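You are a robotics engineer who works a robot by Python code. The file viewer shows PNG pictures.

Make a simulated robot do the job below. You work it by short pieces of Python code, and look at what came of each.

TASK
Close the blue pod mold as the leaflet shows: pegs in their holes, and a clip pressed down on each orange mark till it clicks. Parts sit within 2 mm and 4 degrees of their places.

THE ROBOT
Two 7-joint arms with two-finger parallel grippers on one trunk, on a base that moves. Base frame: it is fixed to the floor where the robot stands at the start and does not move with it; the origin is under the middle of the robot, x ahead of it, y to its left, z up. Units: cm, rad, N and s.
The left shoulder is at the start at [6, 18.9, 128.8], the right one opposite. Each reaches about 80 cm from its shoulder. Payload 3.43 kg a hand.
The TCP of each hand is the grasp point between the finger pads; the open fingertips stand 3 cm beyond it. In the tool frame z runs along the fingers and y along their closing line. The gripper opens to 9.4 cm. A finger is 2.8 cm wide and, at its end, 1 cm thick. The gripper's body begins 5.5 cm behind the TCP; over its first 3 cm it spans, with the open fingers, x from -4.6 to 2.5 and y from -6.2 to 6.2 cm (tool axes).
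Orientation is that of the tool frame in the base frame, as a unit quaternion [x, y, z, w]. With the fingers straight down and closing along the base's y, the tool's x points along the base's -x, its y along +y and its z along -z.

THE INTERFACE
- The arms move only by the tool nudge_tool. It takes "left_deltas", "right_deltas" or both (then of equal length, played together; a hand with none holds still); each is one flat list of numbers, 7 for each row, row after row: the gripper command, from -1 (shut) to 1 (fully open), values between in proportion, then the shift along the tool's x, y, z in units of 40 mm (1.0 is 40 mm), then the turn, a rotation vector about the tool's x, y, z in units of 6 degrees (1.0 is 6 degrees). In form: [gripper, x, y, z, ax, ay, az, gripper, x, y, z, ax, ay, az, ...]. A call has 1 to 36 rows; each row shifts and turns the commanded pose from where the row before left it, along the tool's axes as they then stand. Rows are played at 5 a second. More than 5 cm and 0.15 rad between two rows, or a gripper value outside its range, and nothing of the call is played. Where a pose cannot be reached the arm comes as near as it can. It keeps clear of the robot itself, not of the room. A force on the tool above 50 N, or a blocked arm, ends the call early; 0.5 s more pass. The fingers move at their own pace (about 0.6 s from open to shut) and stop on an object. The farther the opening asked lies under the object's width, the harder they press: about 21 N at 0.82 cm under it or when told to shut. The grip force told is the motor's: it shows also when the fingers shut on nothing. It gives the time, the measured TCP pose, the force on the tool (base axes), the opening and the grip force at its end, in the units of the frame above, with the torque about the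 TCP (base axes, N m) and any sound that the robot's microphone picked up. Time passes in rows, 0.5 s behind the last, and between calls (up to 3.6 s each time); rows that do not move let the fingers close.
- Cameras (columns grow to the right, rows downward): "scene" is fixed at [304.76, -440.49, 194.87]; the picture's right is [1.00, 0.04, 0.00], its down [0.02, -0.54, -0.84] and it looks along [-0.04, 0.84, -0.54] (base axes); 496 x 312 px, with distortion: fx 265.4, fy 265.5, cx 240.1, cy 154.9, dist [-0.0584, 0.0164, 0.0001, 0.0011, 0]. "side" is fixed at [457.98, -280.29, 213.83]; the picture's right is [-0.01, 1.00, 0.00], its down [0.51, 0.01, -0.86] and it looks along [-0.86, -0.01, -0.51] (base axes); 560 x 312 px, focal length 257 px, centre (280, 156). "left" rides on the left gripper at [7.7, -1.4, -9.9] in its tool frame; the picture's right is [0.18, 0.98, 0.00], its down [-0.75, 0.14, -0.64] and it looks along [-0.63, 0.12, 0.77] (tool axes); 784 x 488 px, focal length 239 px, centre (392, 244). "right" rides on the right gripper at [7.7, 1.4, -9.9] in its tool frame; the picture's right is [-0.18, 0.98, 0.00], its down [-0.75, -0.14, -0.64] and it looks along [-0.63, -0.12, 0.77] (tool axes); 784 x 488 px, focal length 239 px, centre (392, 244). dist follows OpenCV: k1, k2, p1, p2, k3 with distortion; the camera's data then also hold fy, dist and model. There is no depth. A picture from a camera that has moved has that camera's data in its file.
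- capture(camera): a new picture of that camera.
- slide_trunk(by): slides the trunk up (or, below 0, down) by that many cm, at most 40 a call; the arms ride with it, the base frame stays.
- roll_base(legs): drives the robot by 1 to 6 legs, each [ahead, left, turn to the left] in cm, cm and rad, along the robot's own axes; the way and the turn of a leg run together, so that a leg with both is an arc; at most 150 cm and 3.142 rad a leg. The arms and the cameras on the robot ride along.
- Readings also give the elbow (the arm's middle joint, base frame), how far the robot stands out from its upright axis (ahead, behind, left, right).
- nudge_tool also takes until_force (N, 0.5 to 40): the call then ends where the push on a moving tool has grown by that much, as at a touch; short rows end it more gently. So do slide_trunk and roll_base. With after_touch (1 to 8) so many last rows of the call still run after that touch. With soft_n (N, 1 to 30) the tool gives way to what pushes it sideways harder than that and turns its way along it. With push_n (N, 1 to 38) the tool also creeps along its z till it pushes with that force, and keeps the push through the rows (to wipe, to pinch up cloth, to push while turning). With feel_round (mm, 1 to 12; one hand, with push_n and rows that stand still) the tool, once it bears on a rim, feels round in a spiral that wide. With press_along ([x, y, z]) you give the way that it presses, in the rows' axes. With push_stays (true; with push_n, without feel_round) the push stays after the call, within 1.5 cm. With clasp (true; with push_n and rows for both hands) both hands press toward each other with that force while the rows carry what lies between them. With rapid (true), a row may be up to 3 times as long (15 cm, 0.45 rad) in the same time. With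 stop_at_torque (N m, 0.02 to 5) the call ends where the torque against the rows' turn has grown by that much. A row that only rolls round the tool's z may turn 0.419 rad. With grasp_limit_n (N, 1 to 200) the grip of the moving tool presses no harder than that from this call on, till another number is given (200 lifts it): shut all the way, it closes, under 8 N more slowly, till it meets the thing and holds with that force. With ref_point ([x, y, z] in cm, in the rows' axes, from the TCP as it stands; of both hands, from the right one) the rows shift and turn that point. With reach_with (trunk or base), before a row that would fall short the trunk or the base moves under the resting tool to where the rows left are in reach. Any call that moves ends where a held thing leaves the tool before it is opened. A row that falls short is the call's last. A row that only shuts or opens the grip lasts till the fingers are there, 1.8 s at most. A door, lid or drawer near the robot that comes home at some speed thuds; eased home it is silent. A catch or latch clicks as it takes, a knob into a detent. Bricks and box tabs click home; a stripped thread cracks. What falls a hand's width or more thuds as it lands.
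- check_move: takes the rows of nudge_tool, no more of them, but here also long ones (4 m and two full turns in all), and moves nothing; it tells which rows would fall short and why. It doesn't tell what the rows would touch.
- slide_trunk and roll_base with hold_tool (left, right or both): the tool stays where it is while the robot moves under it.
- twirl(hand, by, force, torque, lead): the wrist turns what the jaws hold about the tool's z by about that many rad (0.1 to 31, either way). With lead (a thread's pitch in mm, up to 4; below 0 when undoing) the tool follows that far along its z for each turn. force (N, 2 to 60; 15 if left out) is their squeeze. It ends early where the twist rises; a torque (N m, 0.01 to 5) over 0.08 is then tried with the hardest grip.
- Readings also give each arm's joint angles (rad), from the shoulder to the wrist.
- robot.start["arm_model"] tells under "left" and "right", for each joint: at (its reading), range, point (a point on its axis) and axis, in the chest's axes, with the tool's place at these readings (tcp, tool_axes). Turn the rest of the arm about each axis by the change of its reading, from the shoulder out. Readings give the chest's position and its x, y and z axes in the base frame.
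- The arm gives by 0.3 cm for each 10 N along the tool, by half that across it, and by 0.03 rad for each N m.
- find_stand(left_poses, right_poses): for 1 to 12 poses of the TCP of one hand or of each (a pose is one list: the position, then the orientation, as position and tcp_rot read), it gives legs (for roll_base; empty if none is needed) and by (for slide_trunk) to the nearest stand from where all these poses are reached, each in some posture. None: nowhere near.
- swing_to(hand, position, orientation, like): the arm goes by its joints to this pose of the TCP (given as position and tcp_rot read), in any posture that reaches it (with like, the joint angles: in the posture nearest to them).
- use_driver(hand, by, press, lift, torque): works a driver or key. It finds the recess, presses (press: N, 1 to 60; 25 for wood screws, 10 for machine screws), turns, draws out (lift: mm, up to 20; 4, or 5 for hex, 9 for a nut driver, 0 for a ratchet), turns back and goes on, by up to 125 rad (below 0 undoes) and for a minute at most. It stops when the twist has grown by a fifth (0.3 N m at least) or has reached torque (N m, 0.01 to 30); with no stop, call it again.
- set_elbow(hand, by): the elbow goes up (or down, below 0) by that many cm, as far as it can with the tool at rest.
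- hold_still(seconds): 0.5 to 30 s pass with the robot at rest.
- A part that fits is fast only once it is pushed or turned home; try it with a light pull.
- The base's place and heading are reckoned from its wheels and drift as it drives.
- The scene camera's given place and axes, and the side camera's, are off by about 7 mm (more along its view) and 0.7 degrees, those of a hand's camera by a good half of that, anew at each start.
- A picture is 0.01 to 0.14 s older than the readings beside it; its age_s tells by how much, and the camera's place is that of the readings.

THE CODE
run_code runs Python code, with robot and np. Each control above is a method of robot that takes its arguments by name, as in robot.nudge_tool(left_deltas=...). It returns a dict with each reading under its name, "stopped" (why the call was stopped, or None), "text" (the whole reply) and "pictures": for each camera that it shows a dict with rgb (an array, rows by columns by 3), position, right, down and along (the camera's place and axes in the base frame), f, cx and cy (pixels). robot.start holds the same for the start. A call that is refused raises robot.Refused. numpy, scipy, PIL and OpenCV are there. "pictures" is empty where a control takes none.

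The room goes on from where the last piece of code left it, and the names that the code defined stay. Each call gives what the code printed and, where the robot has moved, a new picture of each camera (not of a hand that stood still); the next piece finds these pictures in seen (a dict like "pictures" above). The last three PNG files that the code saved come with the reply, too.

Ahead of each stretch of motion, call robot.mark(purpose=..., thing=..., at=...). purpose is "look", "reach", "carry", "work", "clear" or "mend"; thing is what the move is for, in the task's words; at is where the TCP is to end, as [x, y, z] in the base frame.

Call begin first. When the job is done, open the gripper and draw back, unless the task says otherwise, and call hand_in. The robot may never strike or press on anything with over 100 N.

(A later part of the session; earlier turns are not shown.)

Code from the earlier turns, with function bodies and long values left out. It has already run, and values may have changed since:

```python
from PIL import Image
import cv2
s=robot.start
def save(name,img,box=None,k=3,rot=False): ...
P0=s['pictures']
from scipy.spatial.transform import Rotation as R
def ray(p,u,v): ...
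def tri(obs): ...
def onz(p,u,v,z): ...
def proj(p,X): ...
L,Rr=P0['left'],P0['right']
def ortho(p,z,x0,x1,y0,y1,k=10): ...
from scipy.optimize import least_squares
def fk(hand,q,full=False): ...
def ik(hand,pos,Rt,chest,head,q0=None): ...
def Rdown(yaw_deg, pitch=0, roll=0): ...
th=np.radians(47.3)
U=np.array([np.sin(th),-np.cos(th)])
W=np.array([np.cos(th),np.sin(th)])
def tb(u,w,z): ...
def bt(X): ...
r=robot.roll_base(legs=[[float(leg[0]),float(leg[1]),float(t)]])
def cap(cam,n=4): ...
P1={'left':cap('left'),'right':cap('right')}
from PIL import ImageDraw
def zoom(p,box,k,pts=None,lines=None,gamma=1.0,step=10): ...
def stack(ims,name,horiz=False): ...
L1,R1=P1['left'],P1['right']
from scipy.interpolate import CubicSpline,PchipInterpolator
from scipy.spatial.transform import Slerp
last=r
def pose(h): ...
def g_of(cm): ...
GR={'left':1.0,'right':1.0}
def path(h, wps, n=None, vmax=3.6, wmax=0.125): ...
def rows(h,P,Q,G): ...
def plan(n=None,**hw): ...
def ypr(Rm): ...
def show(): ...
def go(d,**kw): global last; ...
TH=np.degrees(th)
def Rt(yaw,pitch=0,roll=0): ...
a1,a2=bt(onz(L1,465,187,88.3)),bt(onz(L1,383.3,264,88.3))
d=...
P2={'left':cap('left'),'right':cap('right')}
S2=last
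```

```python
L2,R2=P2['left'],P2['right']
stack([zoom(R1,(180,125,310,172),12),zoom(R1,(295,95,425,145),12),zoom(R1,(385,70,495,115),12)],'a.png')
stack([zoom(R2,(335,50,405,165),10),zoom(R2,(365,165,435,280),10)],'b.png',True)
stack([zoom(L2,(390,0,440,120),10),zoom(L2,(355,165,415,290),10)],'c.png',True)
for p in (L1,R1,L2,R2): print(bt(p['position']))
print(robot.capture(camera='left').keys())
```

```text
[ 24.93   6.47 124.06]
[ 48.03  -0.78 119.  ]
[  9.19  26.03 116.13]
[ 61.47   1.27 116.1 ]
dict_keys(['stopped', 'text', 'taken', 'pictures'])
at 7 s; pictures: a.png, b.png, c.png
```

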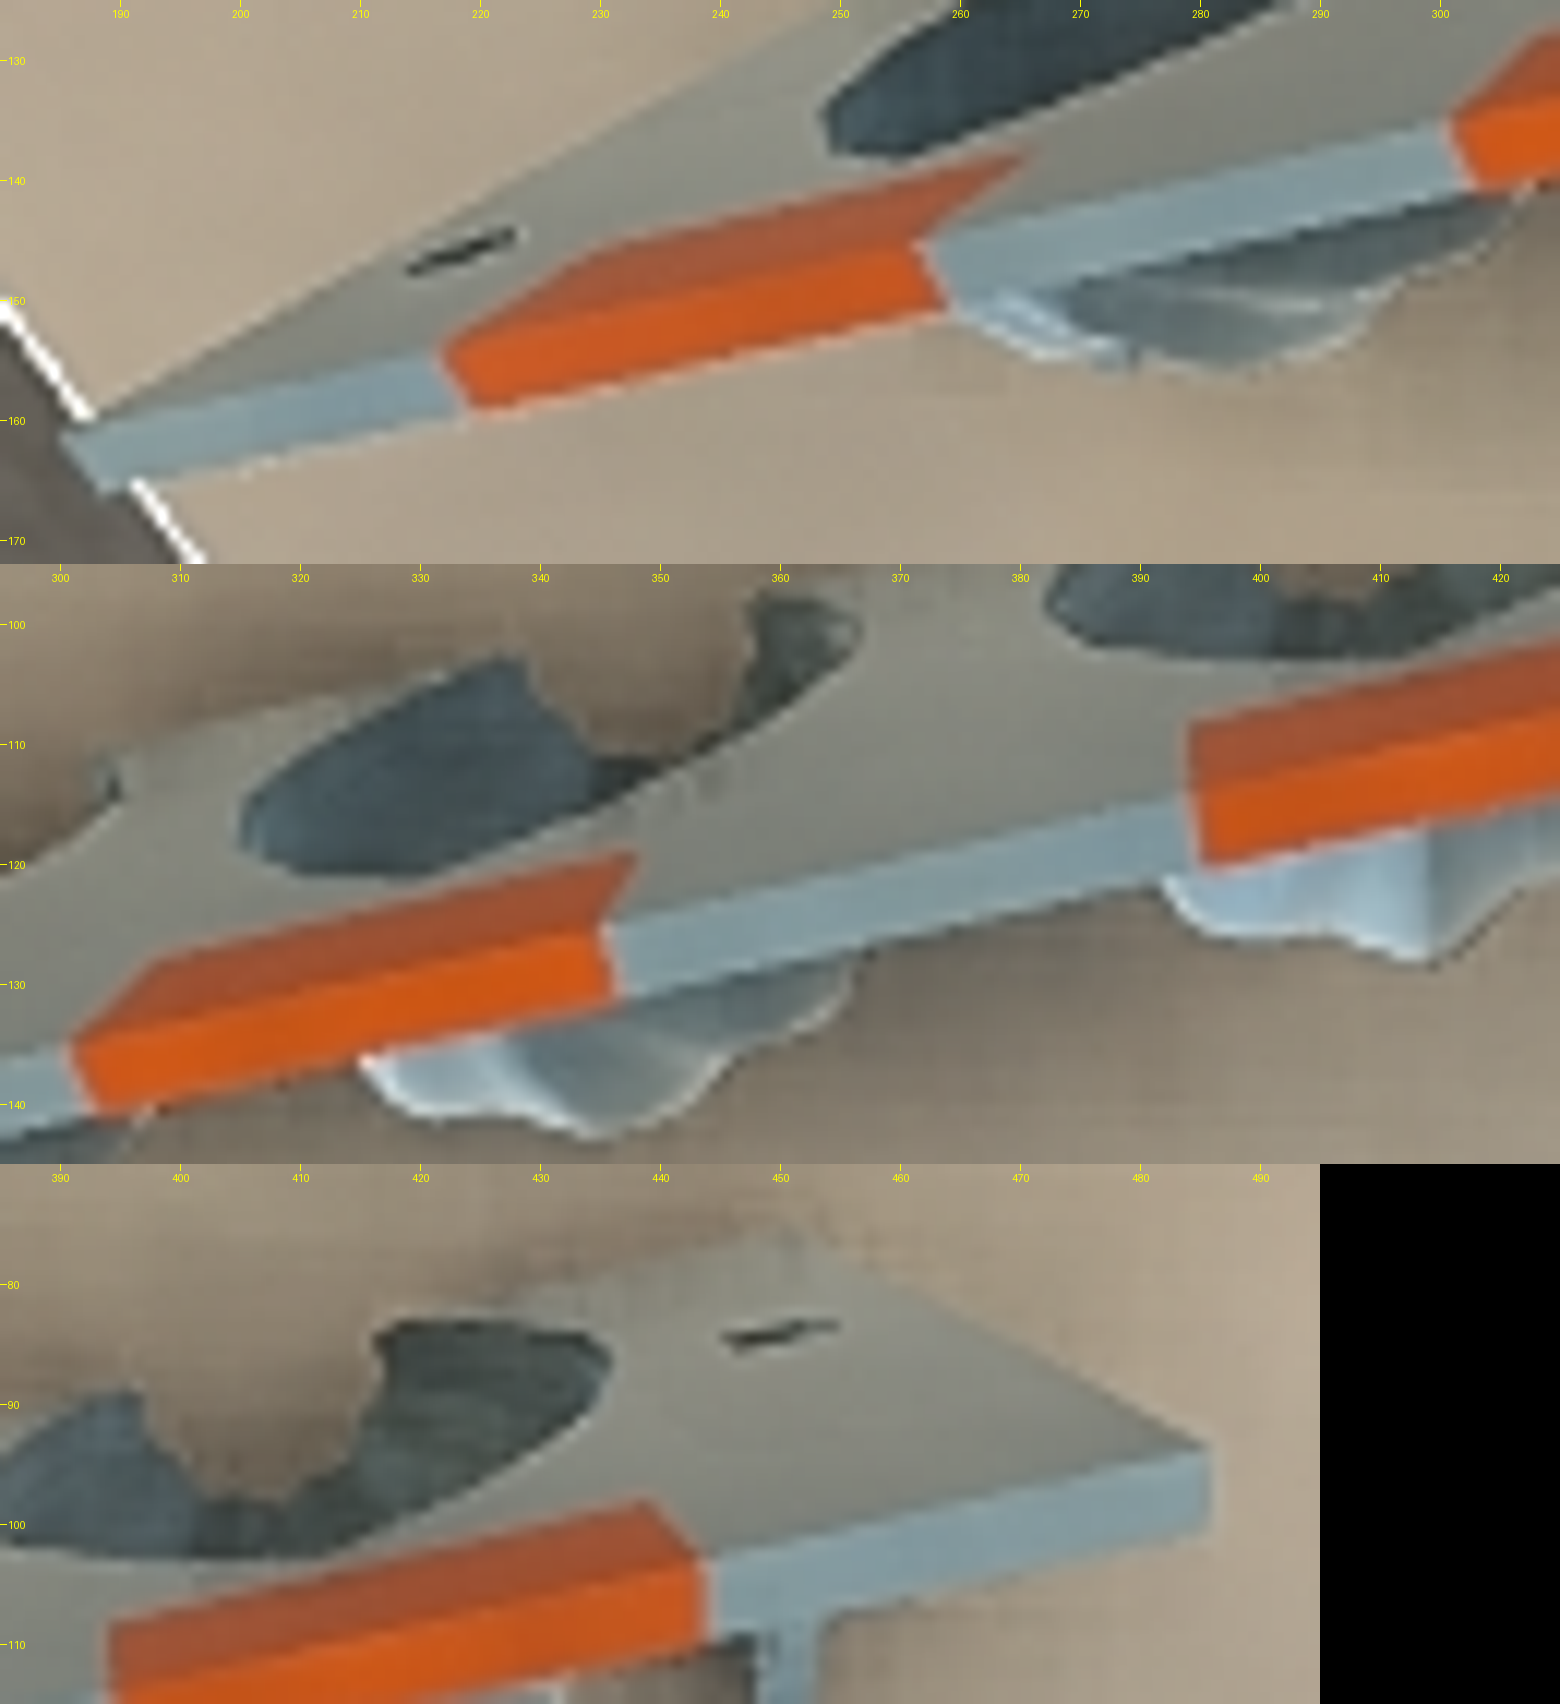

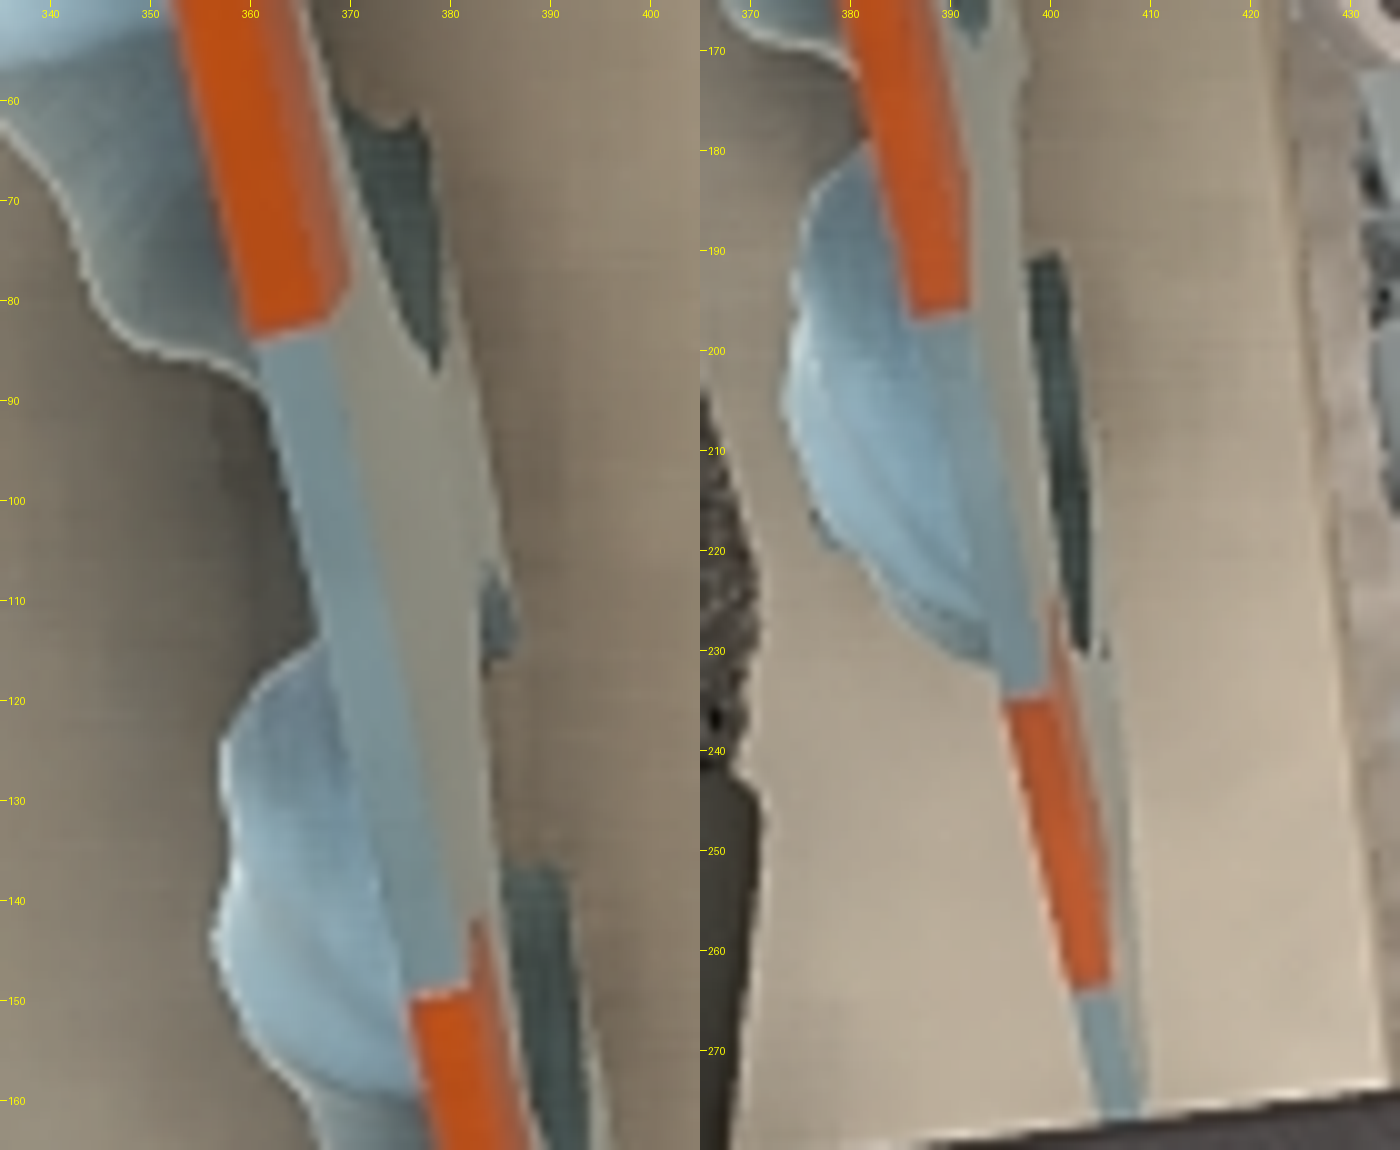

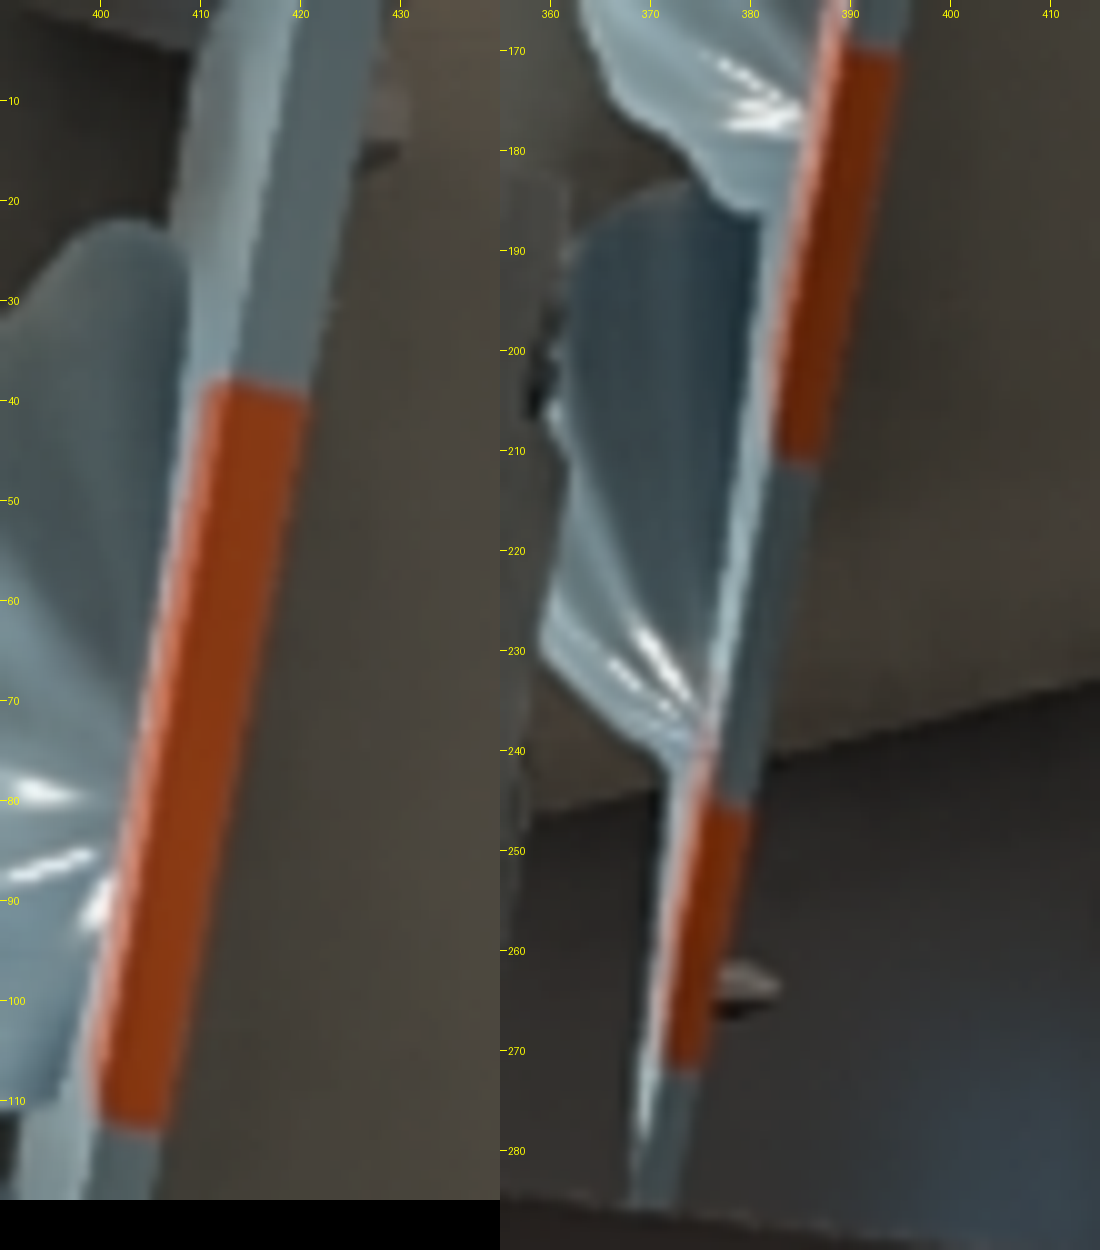

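```python
q1=tri([(L1,366.7,94.7),(R1,593,129.3)]);q2=tri([(L1,355.5,183),(R1,651.2,232)]);q3=tri([(R1,423.5,171.5),(R2,327,203.5),(L1,199.3,75)])
print(q1,q2,q3);q1,q2,q3=q1[0],q2[0],q3[0];print(bt(q1),bt(q2),bt(q3))
ex=q3-q1;ex[2]=0;ex/=np.linalg.norm(ex);ey=q2-q1;ey-=ex*(ey@ex);ey/=np.linalg.norm(ey)
def rect(p,o,ex,ey,x0,x1,y0,y1,k):
    X,Y=np.meshgrid(np.arange(x0,x1,1/k),np.arange(y1,y0,-1/k))
    Pw=o+X[...,None]*ex+Y[...,None]*ey
    uv=proj(p,Pw).astype(np.float32);uv[((Pw-p['position'])@p['along'])<=0]=-99
    return cv2.remap(p['rgb'],uv[...,0]-.5,uv[...,1]-.5,cv2.INTER_CUBIC),uv
RC={n:rect(p,q1,ex,ey,-2,44,-2,34,16) for n,p in dict(L1=L1,R1=R1,R2=R2,R0=Rr).items()}
Image.fromarray(np.vstack([np.hstack([RC['L1'][0],RC['R1'][0]]),np.hstack([RC['R2'][0],RC['R0'][0]])])).save('a.png')
stack([zoom(L1,(230,165,560,340),5,gamma=.6),zoom(L2,(230,165,560,340),5,gamma=.6)],'b.png')
stack([zoom(R1,(225,155,580,335),4.5,gamma=.6),zoom(R2,(225,155,580,335),4.5,gamma=.8)],'c.png')
```

```text
(array([54.71, 23.42, 89.7 ]), [0.37, 0.37]) (array([ 58.73,  28.38, 100.96]), [0.3, 0.3]) (array([70.43, 11.05, 88.68]), [0.6, 0.31, 0.5])
[27.05 11.25 89.7 ] [ 26.64  17.62 100.96] [47.   12.82 88.68]
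at 7 s; pictures: a.png, b.png, c.png
```

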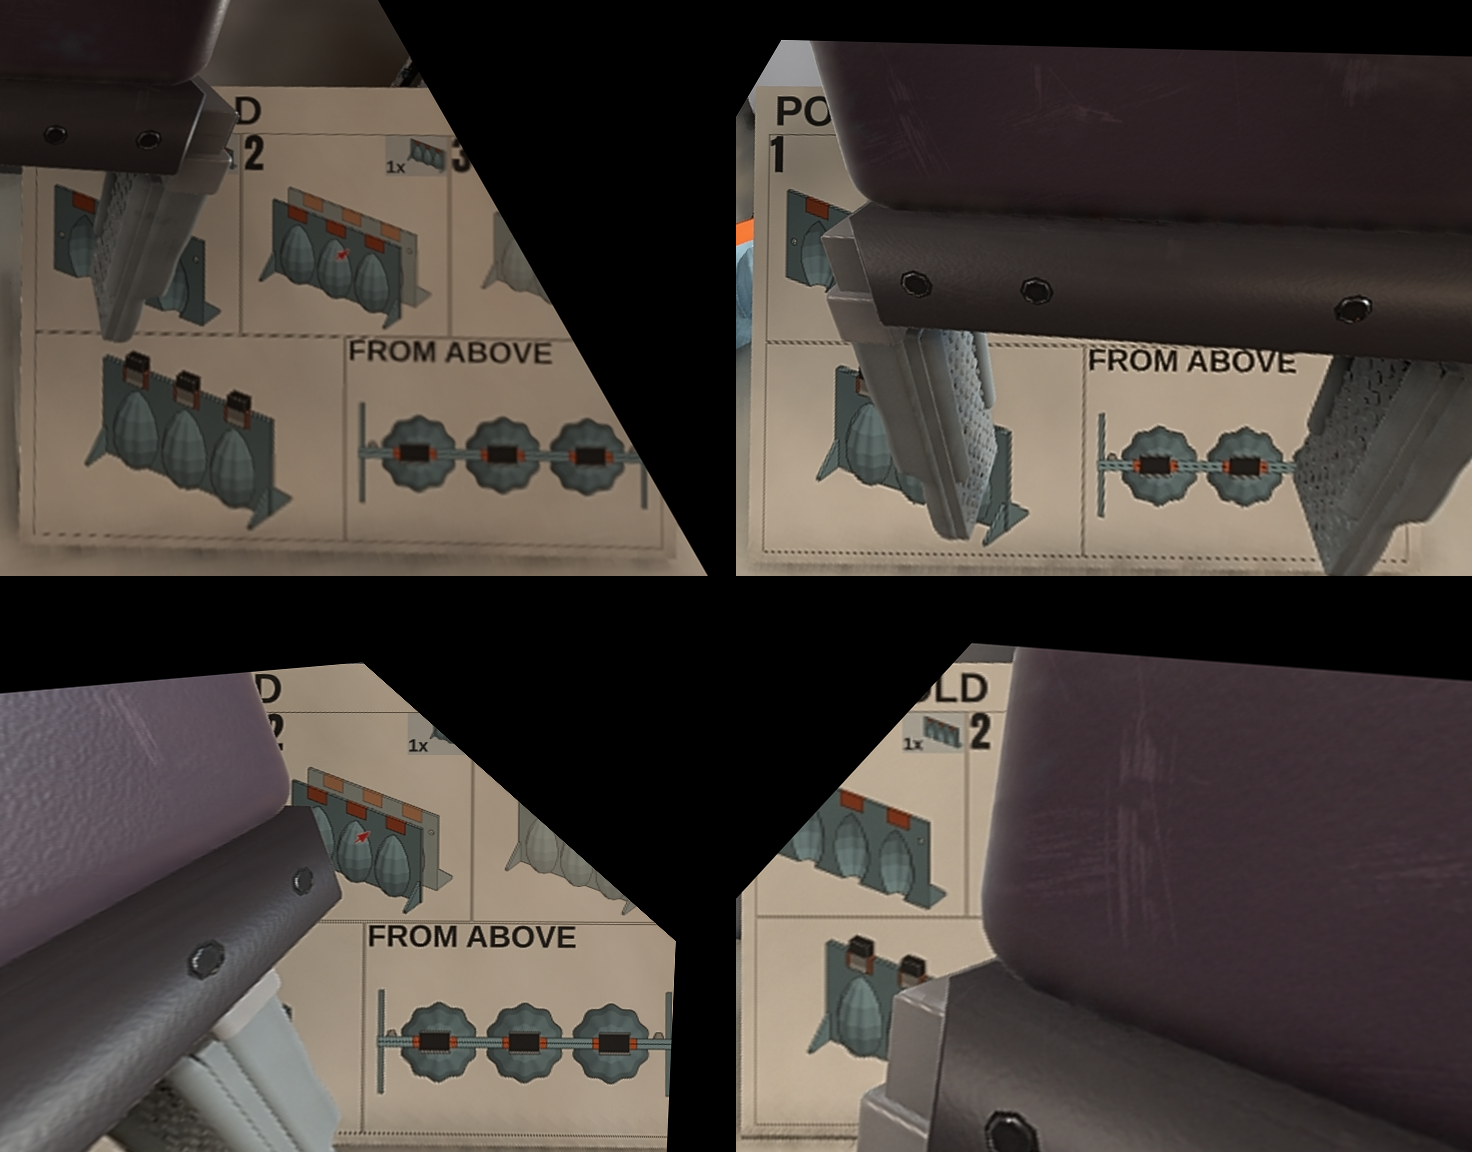

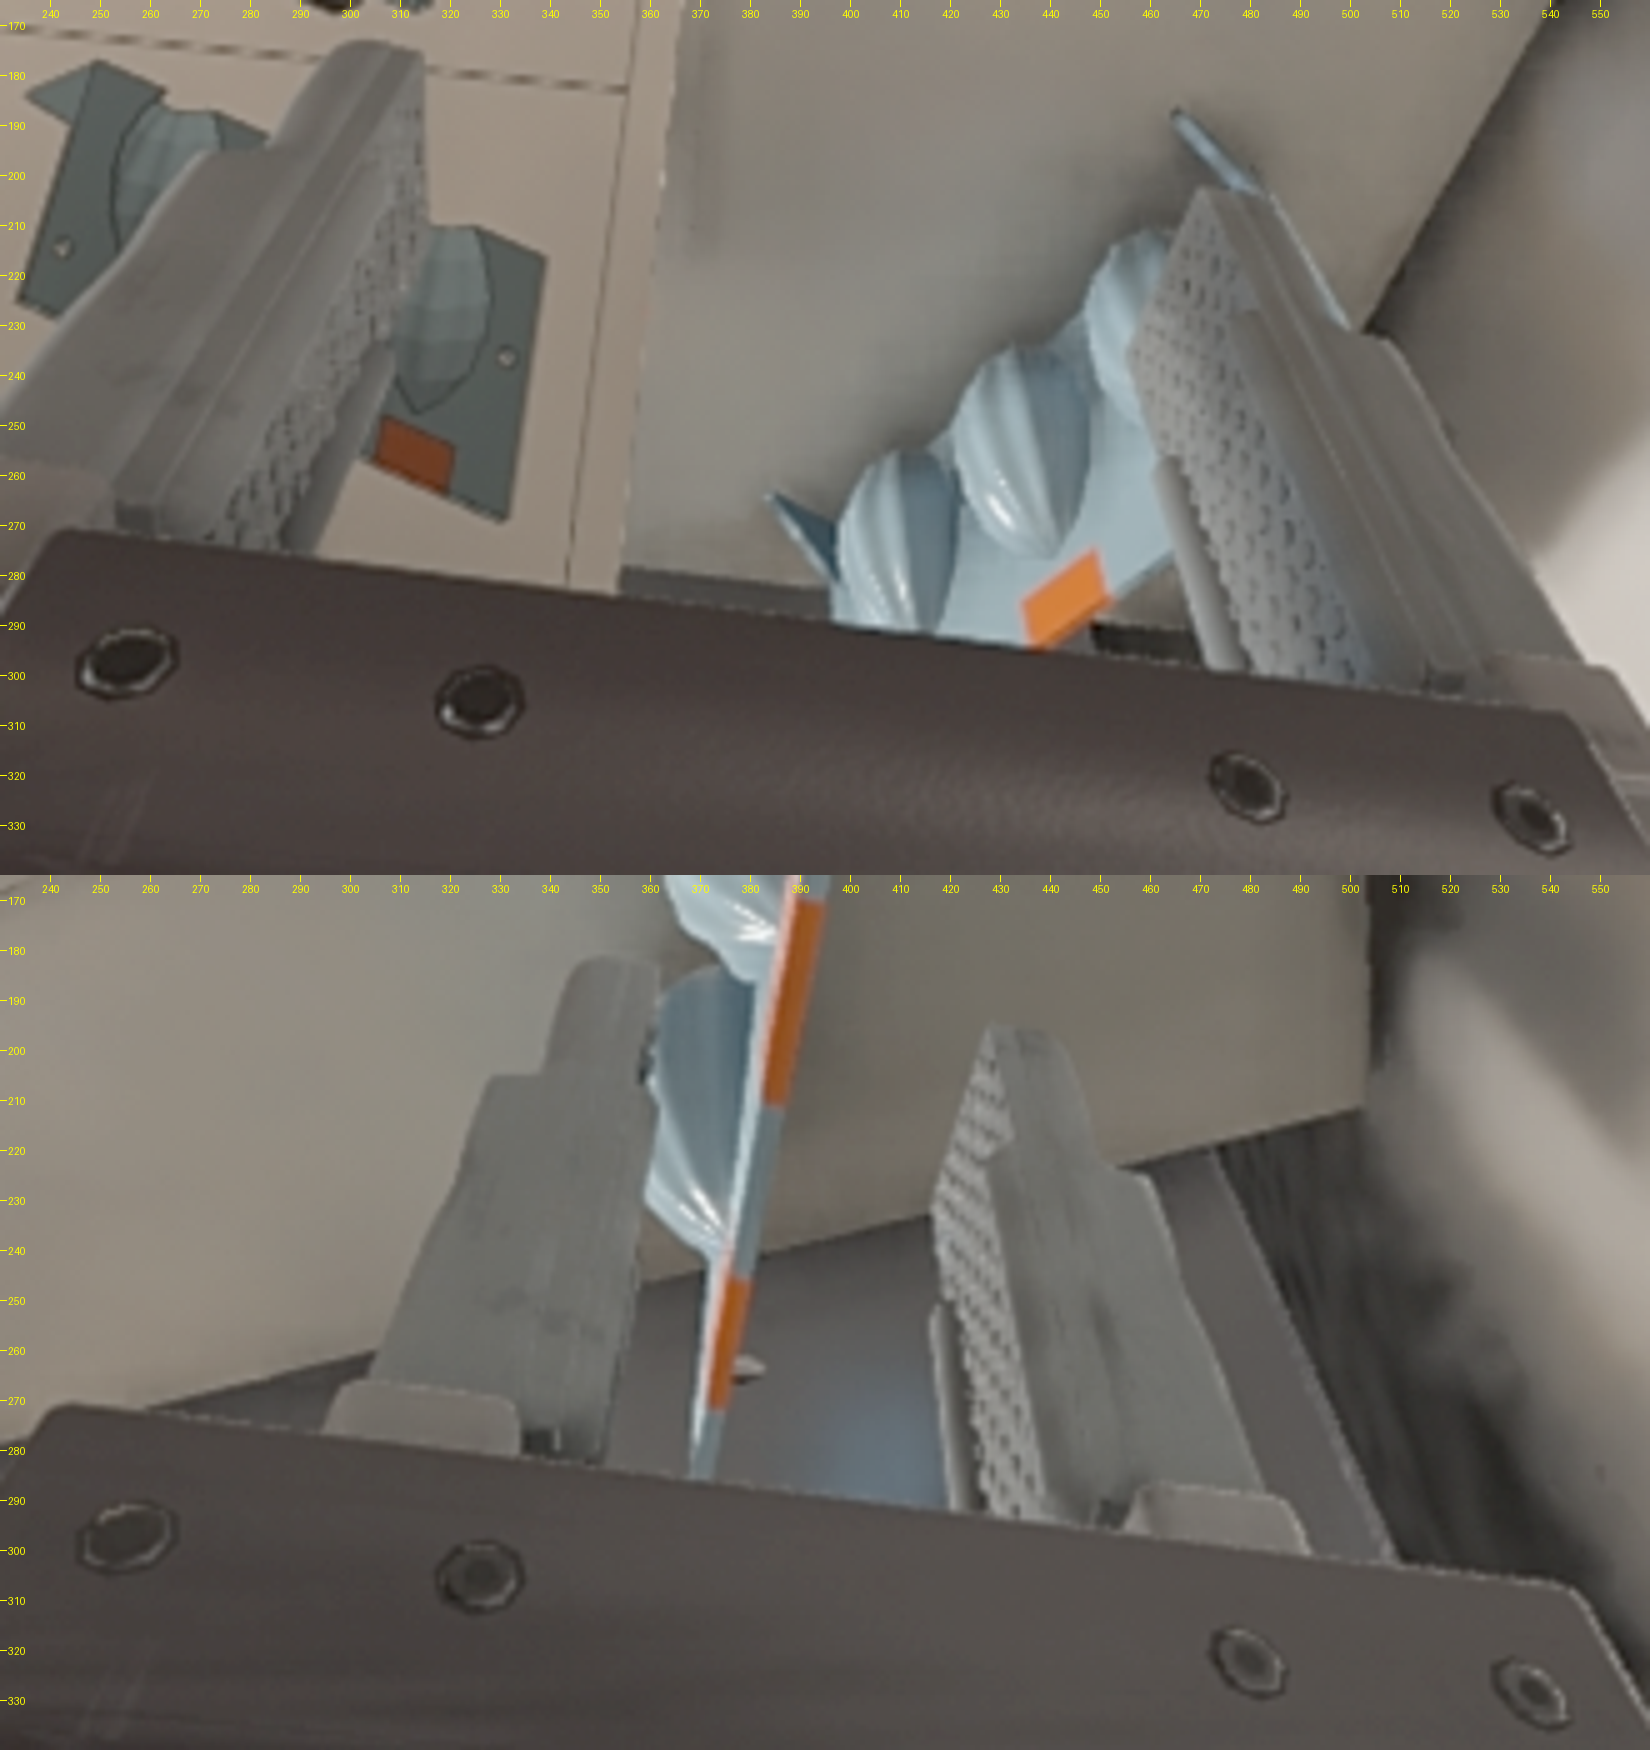

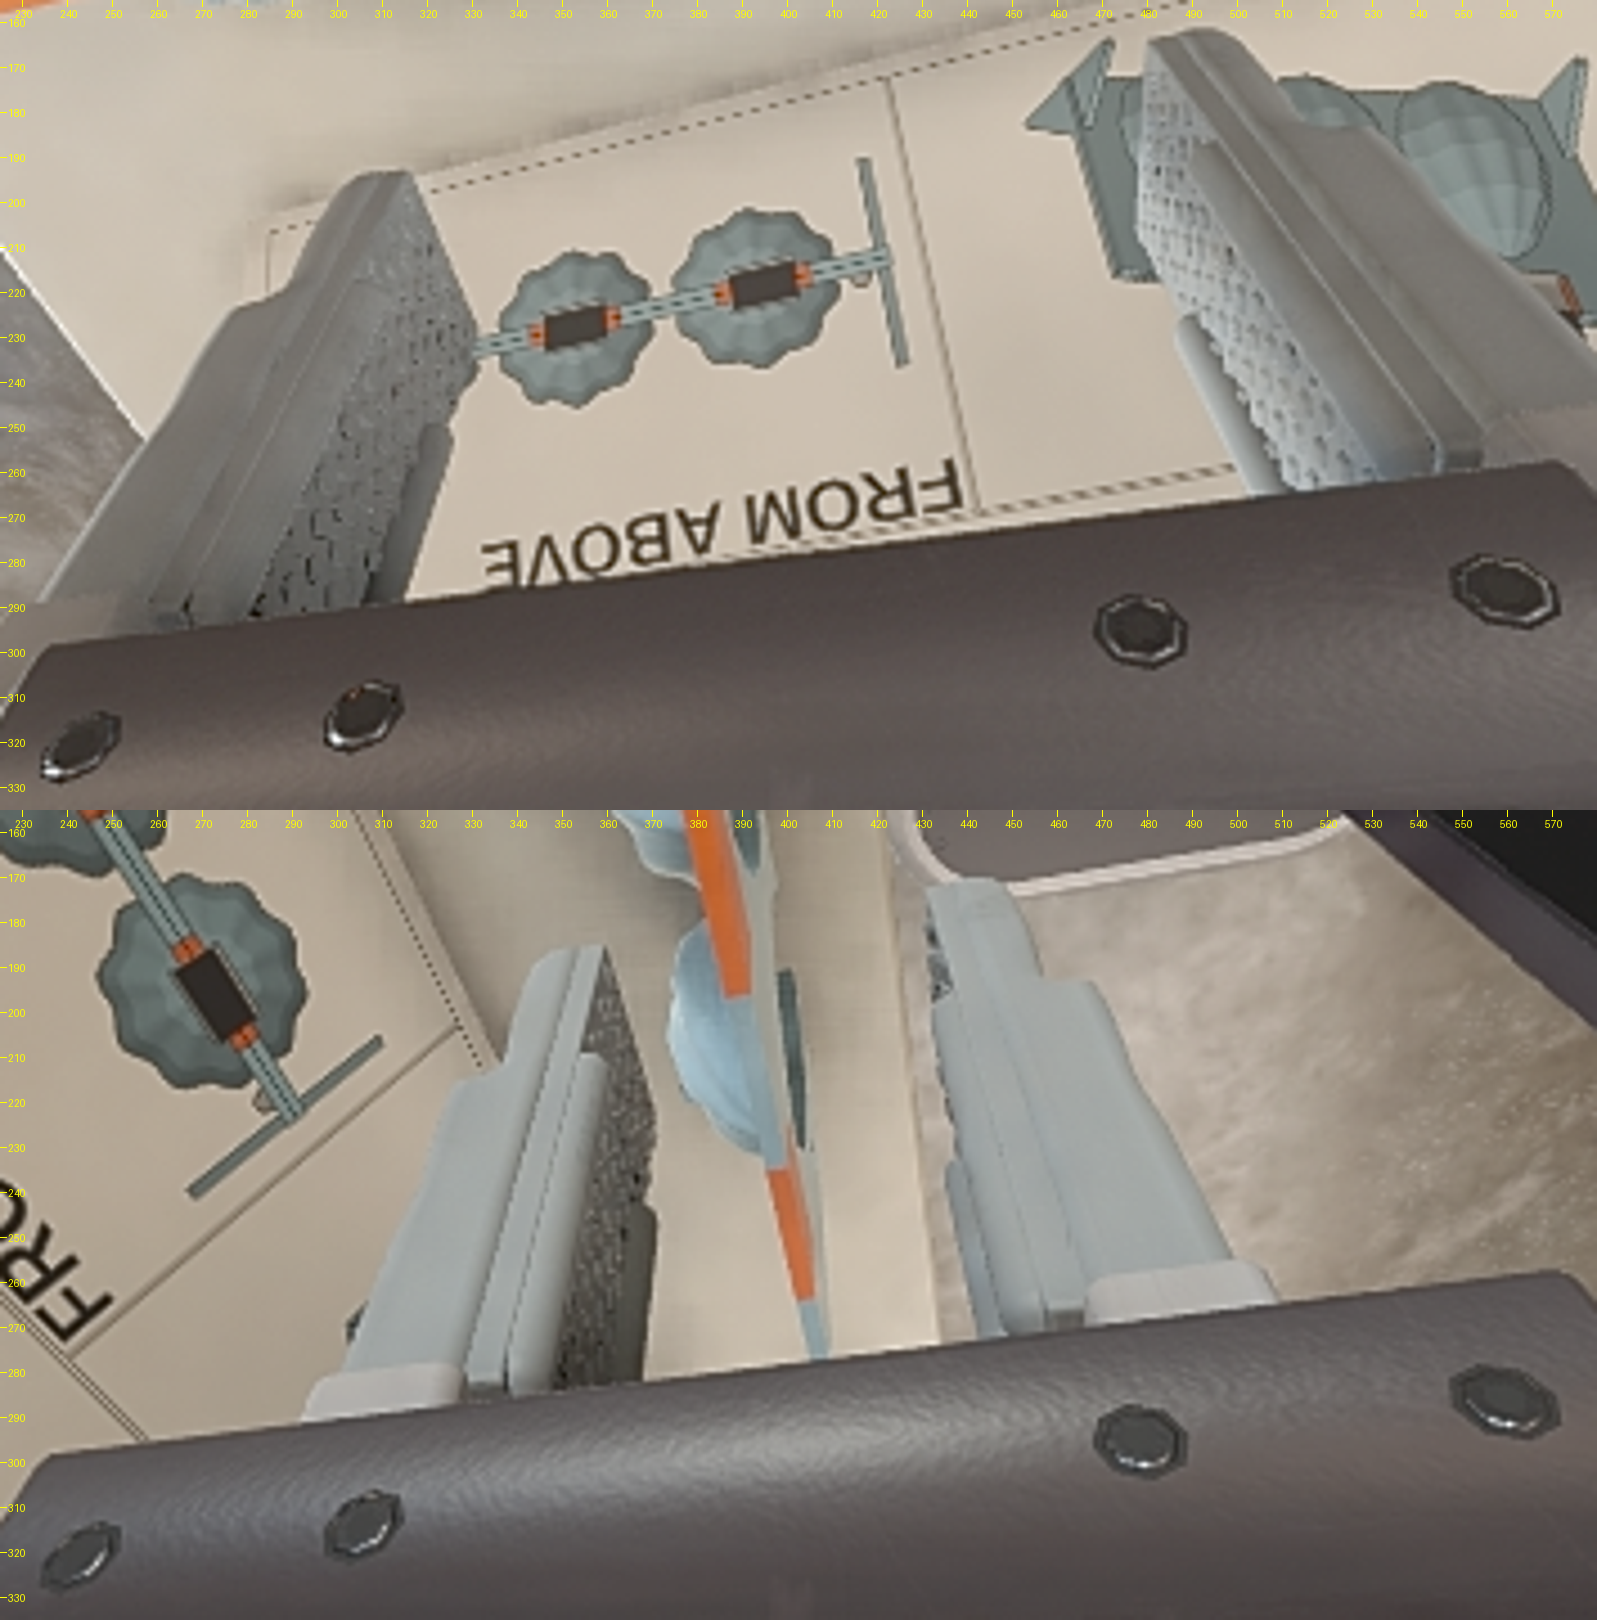

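```python
# nominal mounts in the tool frame
def camR(p): return np.stack([p['right'],p['down'],p['along']],1)
MT={}
for h in ('left','right'):
    ts=[];Rs=[]
    for st,pp in ((s,P0),(r,r['pictures']),(S2,S2['pictures'])):
        Rm=R.from_quat(st[h+'_tcp_rot']).as_matrix();ts.append(Rm.T@(pp[h]['position']-st[h+'_position']));Rs.append(Rm.T@camR(pp[h]))
    MT[h]=(np.mean(ts,0),R.from_matrix(Rs).mean().as_matrix());print(np.array(ts))
Wm=np.array([[U[0],U[1],0],[W[0],W[1],0],[0,0,1]])  # base->uwz
V={};PAR={};OBS=[]
def par(n,v,sig=None): v=np.atleast_1d(np.array(v,float));PAR[n]=dict(v=v.copy(),v0=v.copy(),sig=None if sig is None else np.broadcast_to(np.array(sig,float),v.shape))
def addview(n,h,p,grp=None,sig=(.04,.0012)):
    Rc=R.from_matrix(Wm@camR(p)).as_matrix();Rtool=Rc@MT[h][1].T;t=bt(p['position'])-Rtool@MT[h][0]
    V[n]=dict(h=h,p=p,t=t,R=Rtool,grp=grp);par('v'+n,np.zeros(6),[sig[0]]*3+[sig[1]]*3)
def rv(x): return cv2.Rodrigues(np.array(x,float))[0]
def toolof(n,x):
    v=V[n];e=x['v'+n];t=v['t']+e[:3];Rm=rv(e[3:])@v['R']
    if v['grp']:
        g=x[v['grp']];c=np.array([36,-25.5,128]);G=rv(g[3:]);t=G@(t-c)+c+g[:3];Rm=G@Rm
    return t,Rm
def camof(n,x,tool=False):
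    h=V[n]['h'];c=x['cam'+h];tc=MT[h][0]+c[:3];Rc=rv(c[3:])@MT[h][1]
    if tool: return tc,Rc
    t,Rm=toolof(n,x);return t+Rm@tc,Rm@Rc
def pj(n,x,X,tool=False):
    t,Rc=camof(n,x,tool);d=(np.array(X,float)-t)@Rc
    return d[...,:2]/d[...,2:]*238.6+np.array([392,244.])
def obs(n,fn,uv,sig=.4,tool=False): OBS.append((n,fn,np.array(uv,float),sig,tool))
def cur(): return {k:p['v'] for k,p in PAR.items()}
def solve(verbose=True,showp=()):
    ks=list(PAR);ix=np.cumsum([0]+[len(PAR[k]['v']) for k in ks])
    un=lambda z:{k:z[ix[i]:ix[i+1]] for i,k in enumerate(ks)}
    def f(z):
        x=un(z);o=[((pj(n,x,fn(x),tl)-uv)/sg).ravel() for n,fn,uv,sg,tl in OBS]
        o+=[(x[k]-PAR[k]['v0'])/PAR[k]['sig'] for k in ks if PAR[k]['sig'] is not None]
        return np.concatenate(o)
    res=least_squares(f,np.concatenate([PAR[k]['v'] for k in ks]),loss='soft_l1',f_scale=2,x_scale='jac',max_nfev=40)
    x=un(res.x);sd=un(np.sqrt(np.diag(np.linalg.pinv(res.jac.T@res.jac))))
    for k in ks: PAR[k]['v']=x[k];PAR[k]['sd']=sd[k]
    if verbose:
        print('res',[(n,round(float(np.sqrt(np.mean((pj(n,x,fn(x),tl)-uv)**2))),2)) for n,fn,uv,sg,tl in OBS])
        with np.printoptions(precision=3):
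            for k in showp: print(k,x[k],'+-',sd[k])
    return x
par('camleft',np.zeros(6),[.35]*3+[.007]*3);par('camright',np.zeros(6),[.35]*3+[.007]*3)
par('g1',np.zeros(6),[.3,.3,.1,.003,.003,.003])
addview('L1','left',L1,'g1');addview('R1','right',R1,'g1');addview('L2','left',L2);addview('R2','right',R2)
par('dim',[23.4,12,.4,6.5,3.4,1.6],[2,2,.1,1,1,1]) # L,H,T,pitch,mark w,mark depth
par('zt',[88],[2]);par('B0',[54,2.9,0]);par('A0',[11.5,34,np.radians(62)])
SN={'Lend':lambda d:-d[0]/2,'Rend':lambda d:d[0]/2}
for i in range(6): SN[i]=(lambda d,i=i:(i//2-1)*d[3]+(i%2-.5)*d[4])
def local(x,spec):
    d=x['dim'];return np.array([[SN[a](d),b*d[2],{0:0,'m':-d[5],'b':-d[1]}[c]] for a,b,c in spec])
def place(x,key,Pl):
    q=x[key]
    if len(q)==3: return Pl@rv([0,0,q[2]]).T+np.array([q[0],q[1],x['zt'][0]+x['dim'][1]])
    return Pl@rv(q[3:]).T+q[:3]
def half(n,key,items,sig=.35,tool=False):
    spec=[i[:3] for i in items];obs(n,lambda x:place(x,key,local(x,spec)),[i[3:] for i in items],sig,tool)
half('R1','B0',[('Rend',0,0,185.0,161.3),('Rend',1,0,188.3,166.2),(5,0,0,216.5,153.7),(5,1,0,219.4,159.5),(4,0,0,256.3,145.0),(4,1,0,259.0,150.9),(3,0,0,300.7,134.8),(3,1,0,302.9,141.0),(2,0,0,345.0,124.8),(2,1,0,346.6,131.2),(1,0,0,393.9,113.8),(1,1,0,395.0,120.5),(0,0,0,443.6,102.8),(0,1,0,444.2,109.6),('Lend',0,0,485.7,93.4),('Lend',1,0,485.8,100.0),(2,0,'m',348.2,118.7),(1,0,'m',393.9,108.3),(0,0,'m',439.2,97.8),(3,0,'m',308,128),(4,0,'m',266.3,137.4),('Lend',0,'b',450.5,75)])
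half('R2','B0',[(4,0,0,367.8,82.3),(4,1,0,360.0,84.2),(3,0,0,382.2,148.7),(3,1,0,375.7,150.0),(2,0,0,392.0,196.0),(2,1,0,386.2,197.2),(1,0,0,400.0,234.4),(1,1,0,395.0,235.1),(0,0,0,406.4,263.7),(0,1,0,401.9,264.4),(3,0,'m',383.5,141),(4,0,'m',370,78.5)])
half('L2','A0',[(0,-1,0,413.0,38.0),(0,0,0,421.0,39.6),(1,-1,0,400.0,112.0),(1,0,0,406.6,113.2),(2,-1,0,389.2,169.5),(2,0,0,395.2,170.4),(3,-1,0,382.0,210.5),(3,0,0,387.1,211.5),(4,-1,0,375.7,245.1),(4,0,0,380.5,245.9),(5,-1,0,371.1,271.4),(5,0,0,375.2,272.2)])
half('L1','A0',[(2,-1,'m',448.8,274.5),(3,-1,'m',433.8,286.0),(2,0,0,452.7,285.5)])
par('scr',[2.5,-6,2,4],[1,2,2,2])
sc=lambda x:[[x['scr'][0],y,x['scr'][1]] for y in (-x['scr'][3],-x['scr'][2],x['scr'][2],x['scr'][3])]
obs('L1',sc,[(255.3,297.5),(325.9,305.5),(479.5,322.6),(536.4,328.7)],.4,True);obs('R1',sc,[(242.7,321.0),(305.7,314.0),(478.5,295.2),(559.3,286.3)],.4,True)
par('tip',[1.3,3,0],[.3,.15,.1])
def tips(n,op,items,sig=1.): obs(n,lambda x:[[a*x['tip'][0],b*(op/2+x['tip'][2]),x['tip'][1]] for a,b,_,_ in items],[i[2:] for i in items],sig,True)
tips('L1',9.43,[(1,-1,314.5,175.5),(1,1,469.7,202.2)],.7);tips('L2',3.89,[(1,-1,361.7,183),(1,1,428.2,194.8)],.7)
tips('R1',9.4,[(1,-1,316.3,193.3),(1,1,480.2,163.8)],.7);tips('R2',3.99,[(1,-1,359.3,185.3),(1,1,431.3,172.5)],.7)
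tips('L1',9.43,[(-1,1,455.2,235.5)],2);tips('L2',3.89,[(-1,1,416.2,231.5)],2);tips('R1',9.4,[(-1,-1,331.5,230),(-1,1,477.3,207)],2);tips('R2',3.99,[(-1,-1,371,226)],2)
# leaflet points by template matching in the rectified views
def gray(a): return cv2.GaussianBlur(cv2.cvtColor(a,cv2.COLOR_RGB2GRAY).astype(np.float32),(0,0),1.2)
def match(a,b,px,py,off,hw=18,sr=14):
    T=a[py-hw:py+hw+1,px-hw:px+hw+1];cx,cy=px+off[0],py+off[1];S=b[cy-hw-sr:cy+hw+sr+1,cx-hw-sr:cx+hw+sr+1]
    if S.shape!=(2*(hw+sr)+1,)*2: return None
    M=cv2.matchTemplate(S,T,cv2.TM_CCOEFF_NORMED);j,i=np.unravel_index(M.argmax(),M.shape)
    if M[j,i]<.88 or not(0<i<2*sr and 0<j<2*sr): return None
    dx=.5*(M[j,i-1]-M[j,i+1])/(M[j,i-1]-2*M[j,i]+M[j,i+1]);dy=.5*(M[j-1,i]-M[j+1,i])/(M[j-1,i]-2*M[j,i]+M[j+1,i])
    return cx-sr+i+dx,cy-sr+j+dy
from scipy.ndimage import map_coordinates
def back(n,pt): return [float(map_coordinates(RC[n][1][...,c],[[pt[1]],[pt[0]]],order=1)[0]) for c in (0,1)]
G={n:gray(RC[n][0]) for n in RC}
cand=[(60,195),(62,265),(100,445),(112,400),(280,505),(365,350),(420,350),(480,352),(535,352),(365,450),(415,453),(502,455),(590,457),(363,410),(363,495),(345,255),(375,243),(410,240),(415,295),(395,167),(490,280),(315,203),(255,112),(390,315),(450,335)]
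LP=[];LO={n:[] for n in ('L1','R1','R2')}
for c in cand:
    ms={n:match(G['L1'],G[n],*c,off) for n,off in (('R1',(1,10)),('R2',(21,8)))};ms={n:m for n,m in ms.items() if m}
    if not ms: continue
    i=len(LP);LP.append([c[0]/16-2,34-c[1]/16]);LO['L1'].append((i,back('L1',c)))
    for n,m in ms.items(): LO[n].append((i,back(n,m)))
print({n:len(v) for n,v in LO.items()})
par('lp',np.ravel(LP),5.);par('lpl',[0,0,0],[3,.2,.2])
o_,ex_,ey_=bt(q1),Wm@ex,Wm@ey;ez_=np.cross(ex_,ey_)
def lpts(x,idx):
    p=x['lp'].reshape(-1,2)[idx];c=x['lpl'];return o_+p[:,:1]*ex_+p[:,1:]*ey_+(c[0]+c[1]*p[:,:1]+c[2]*p[:,1:])*ez_
for n,v in LO.items(): obs(n,lambda x,idx=[i for i,_ in v]:lpts(x,idx),[u for _,u in v],.3)
X=solve(showp=['camleft','camright','g1','dim','zt','B0','A0','scr','tip'])
```

```text
Traceback (most recent call last):
  File "code13", line 8, in <module>
    Rm=R.from_quat(st[h+'_tcp_rot']).as_matrix();ts.append(Rm.T@(pp[h]['position']-st[h+'_position']));Rs.append(Rm.T@camR(pp[h]))
                                                                 ~~^^^
KeyError: 'left'
at 7 s; pictures: none, as the robot has not moved
```

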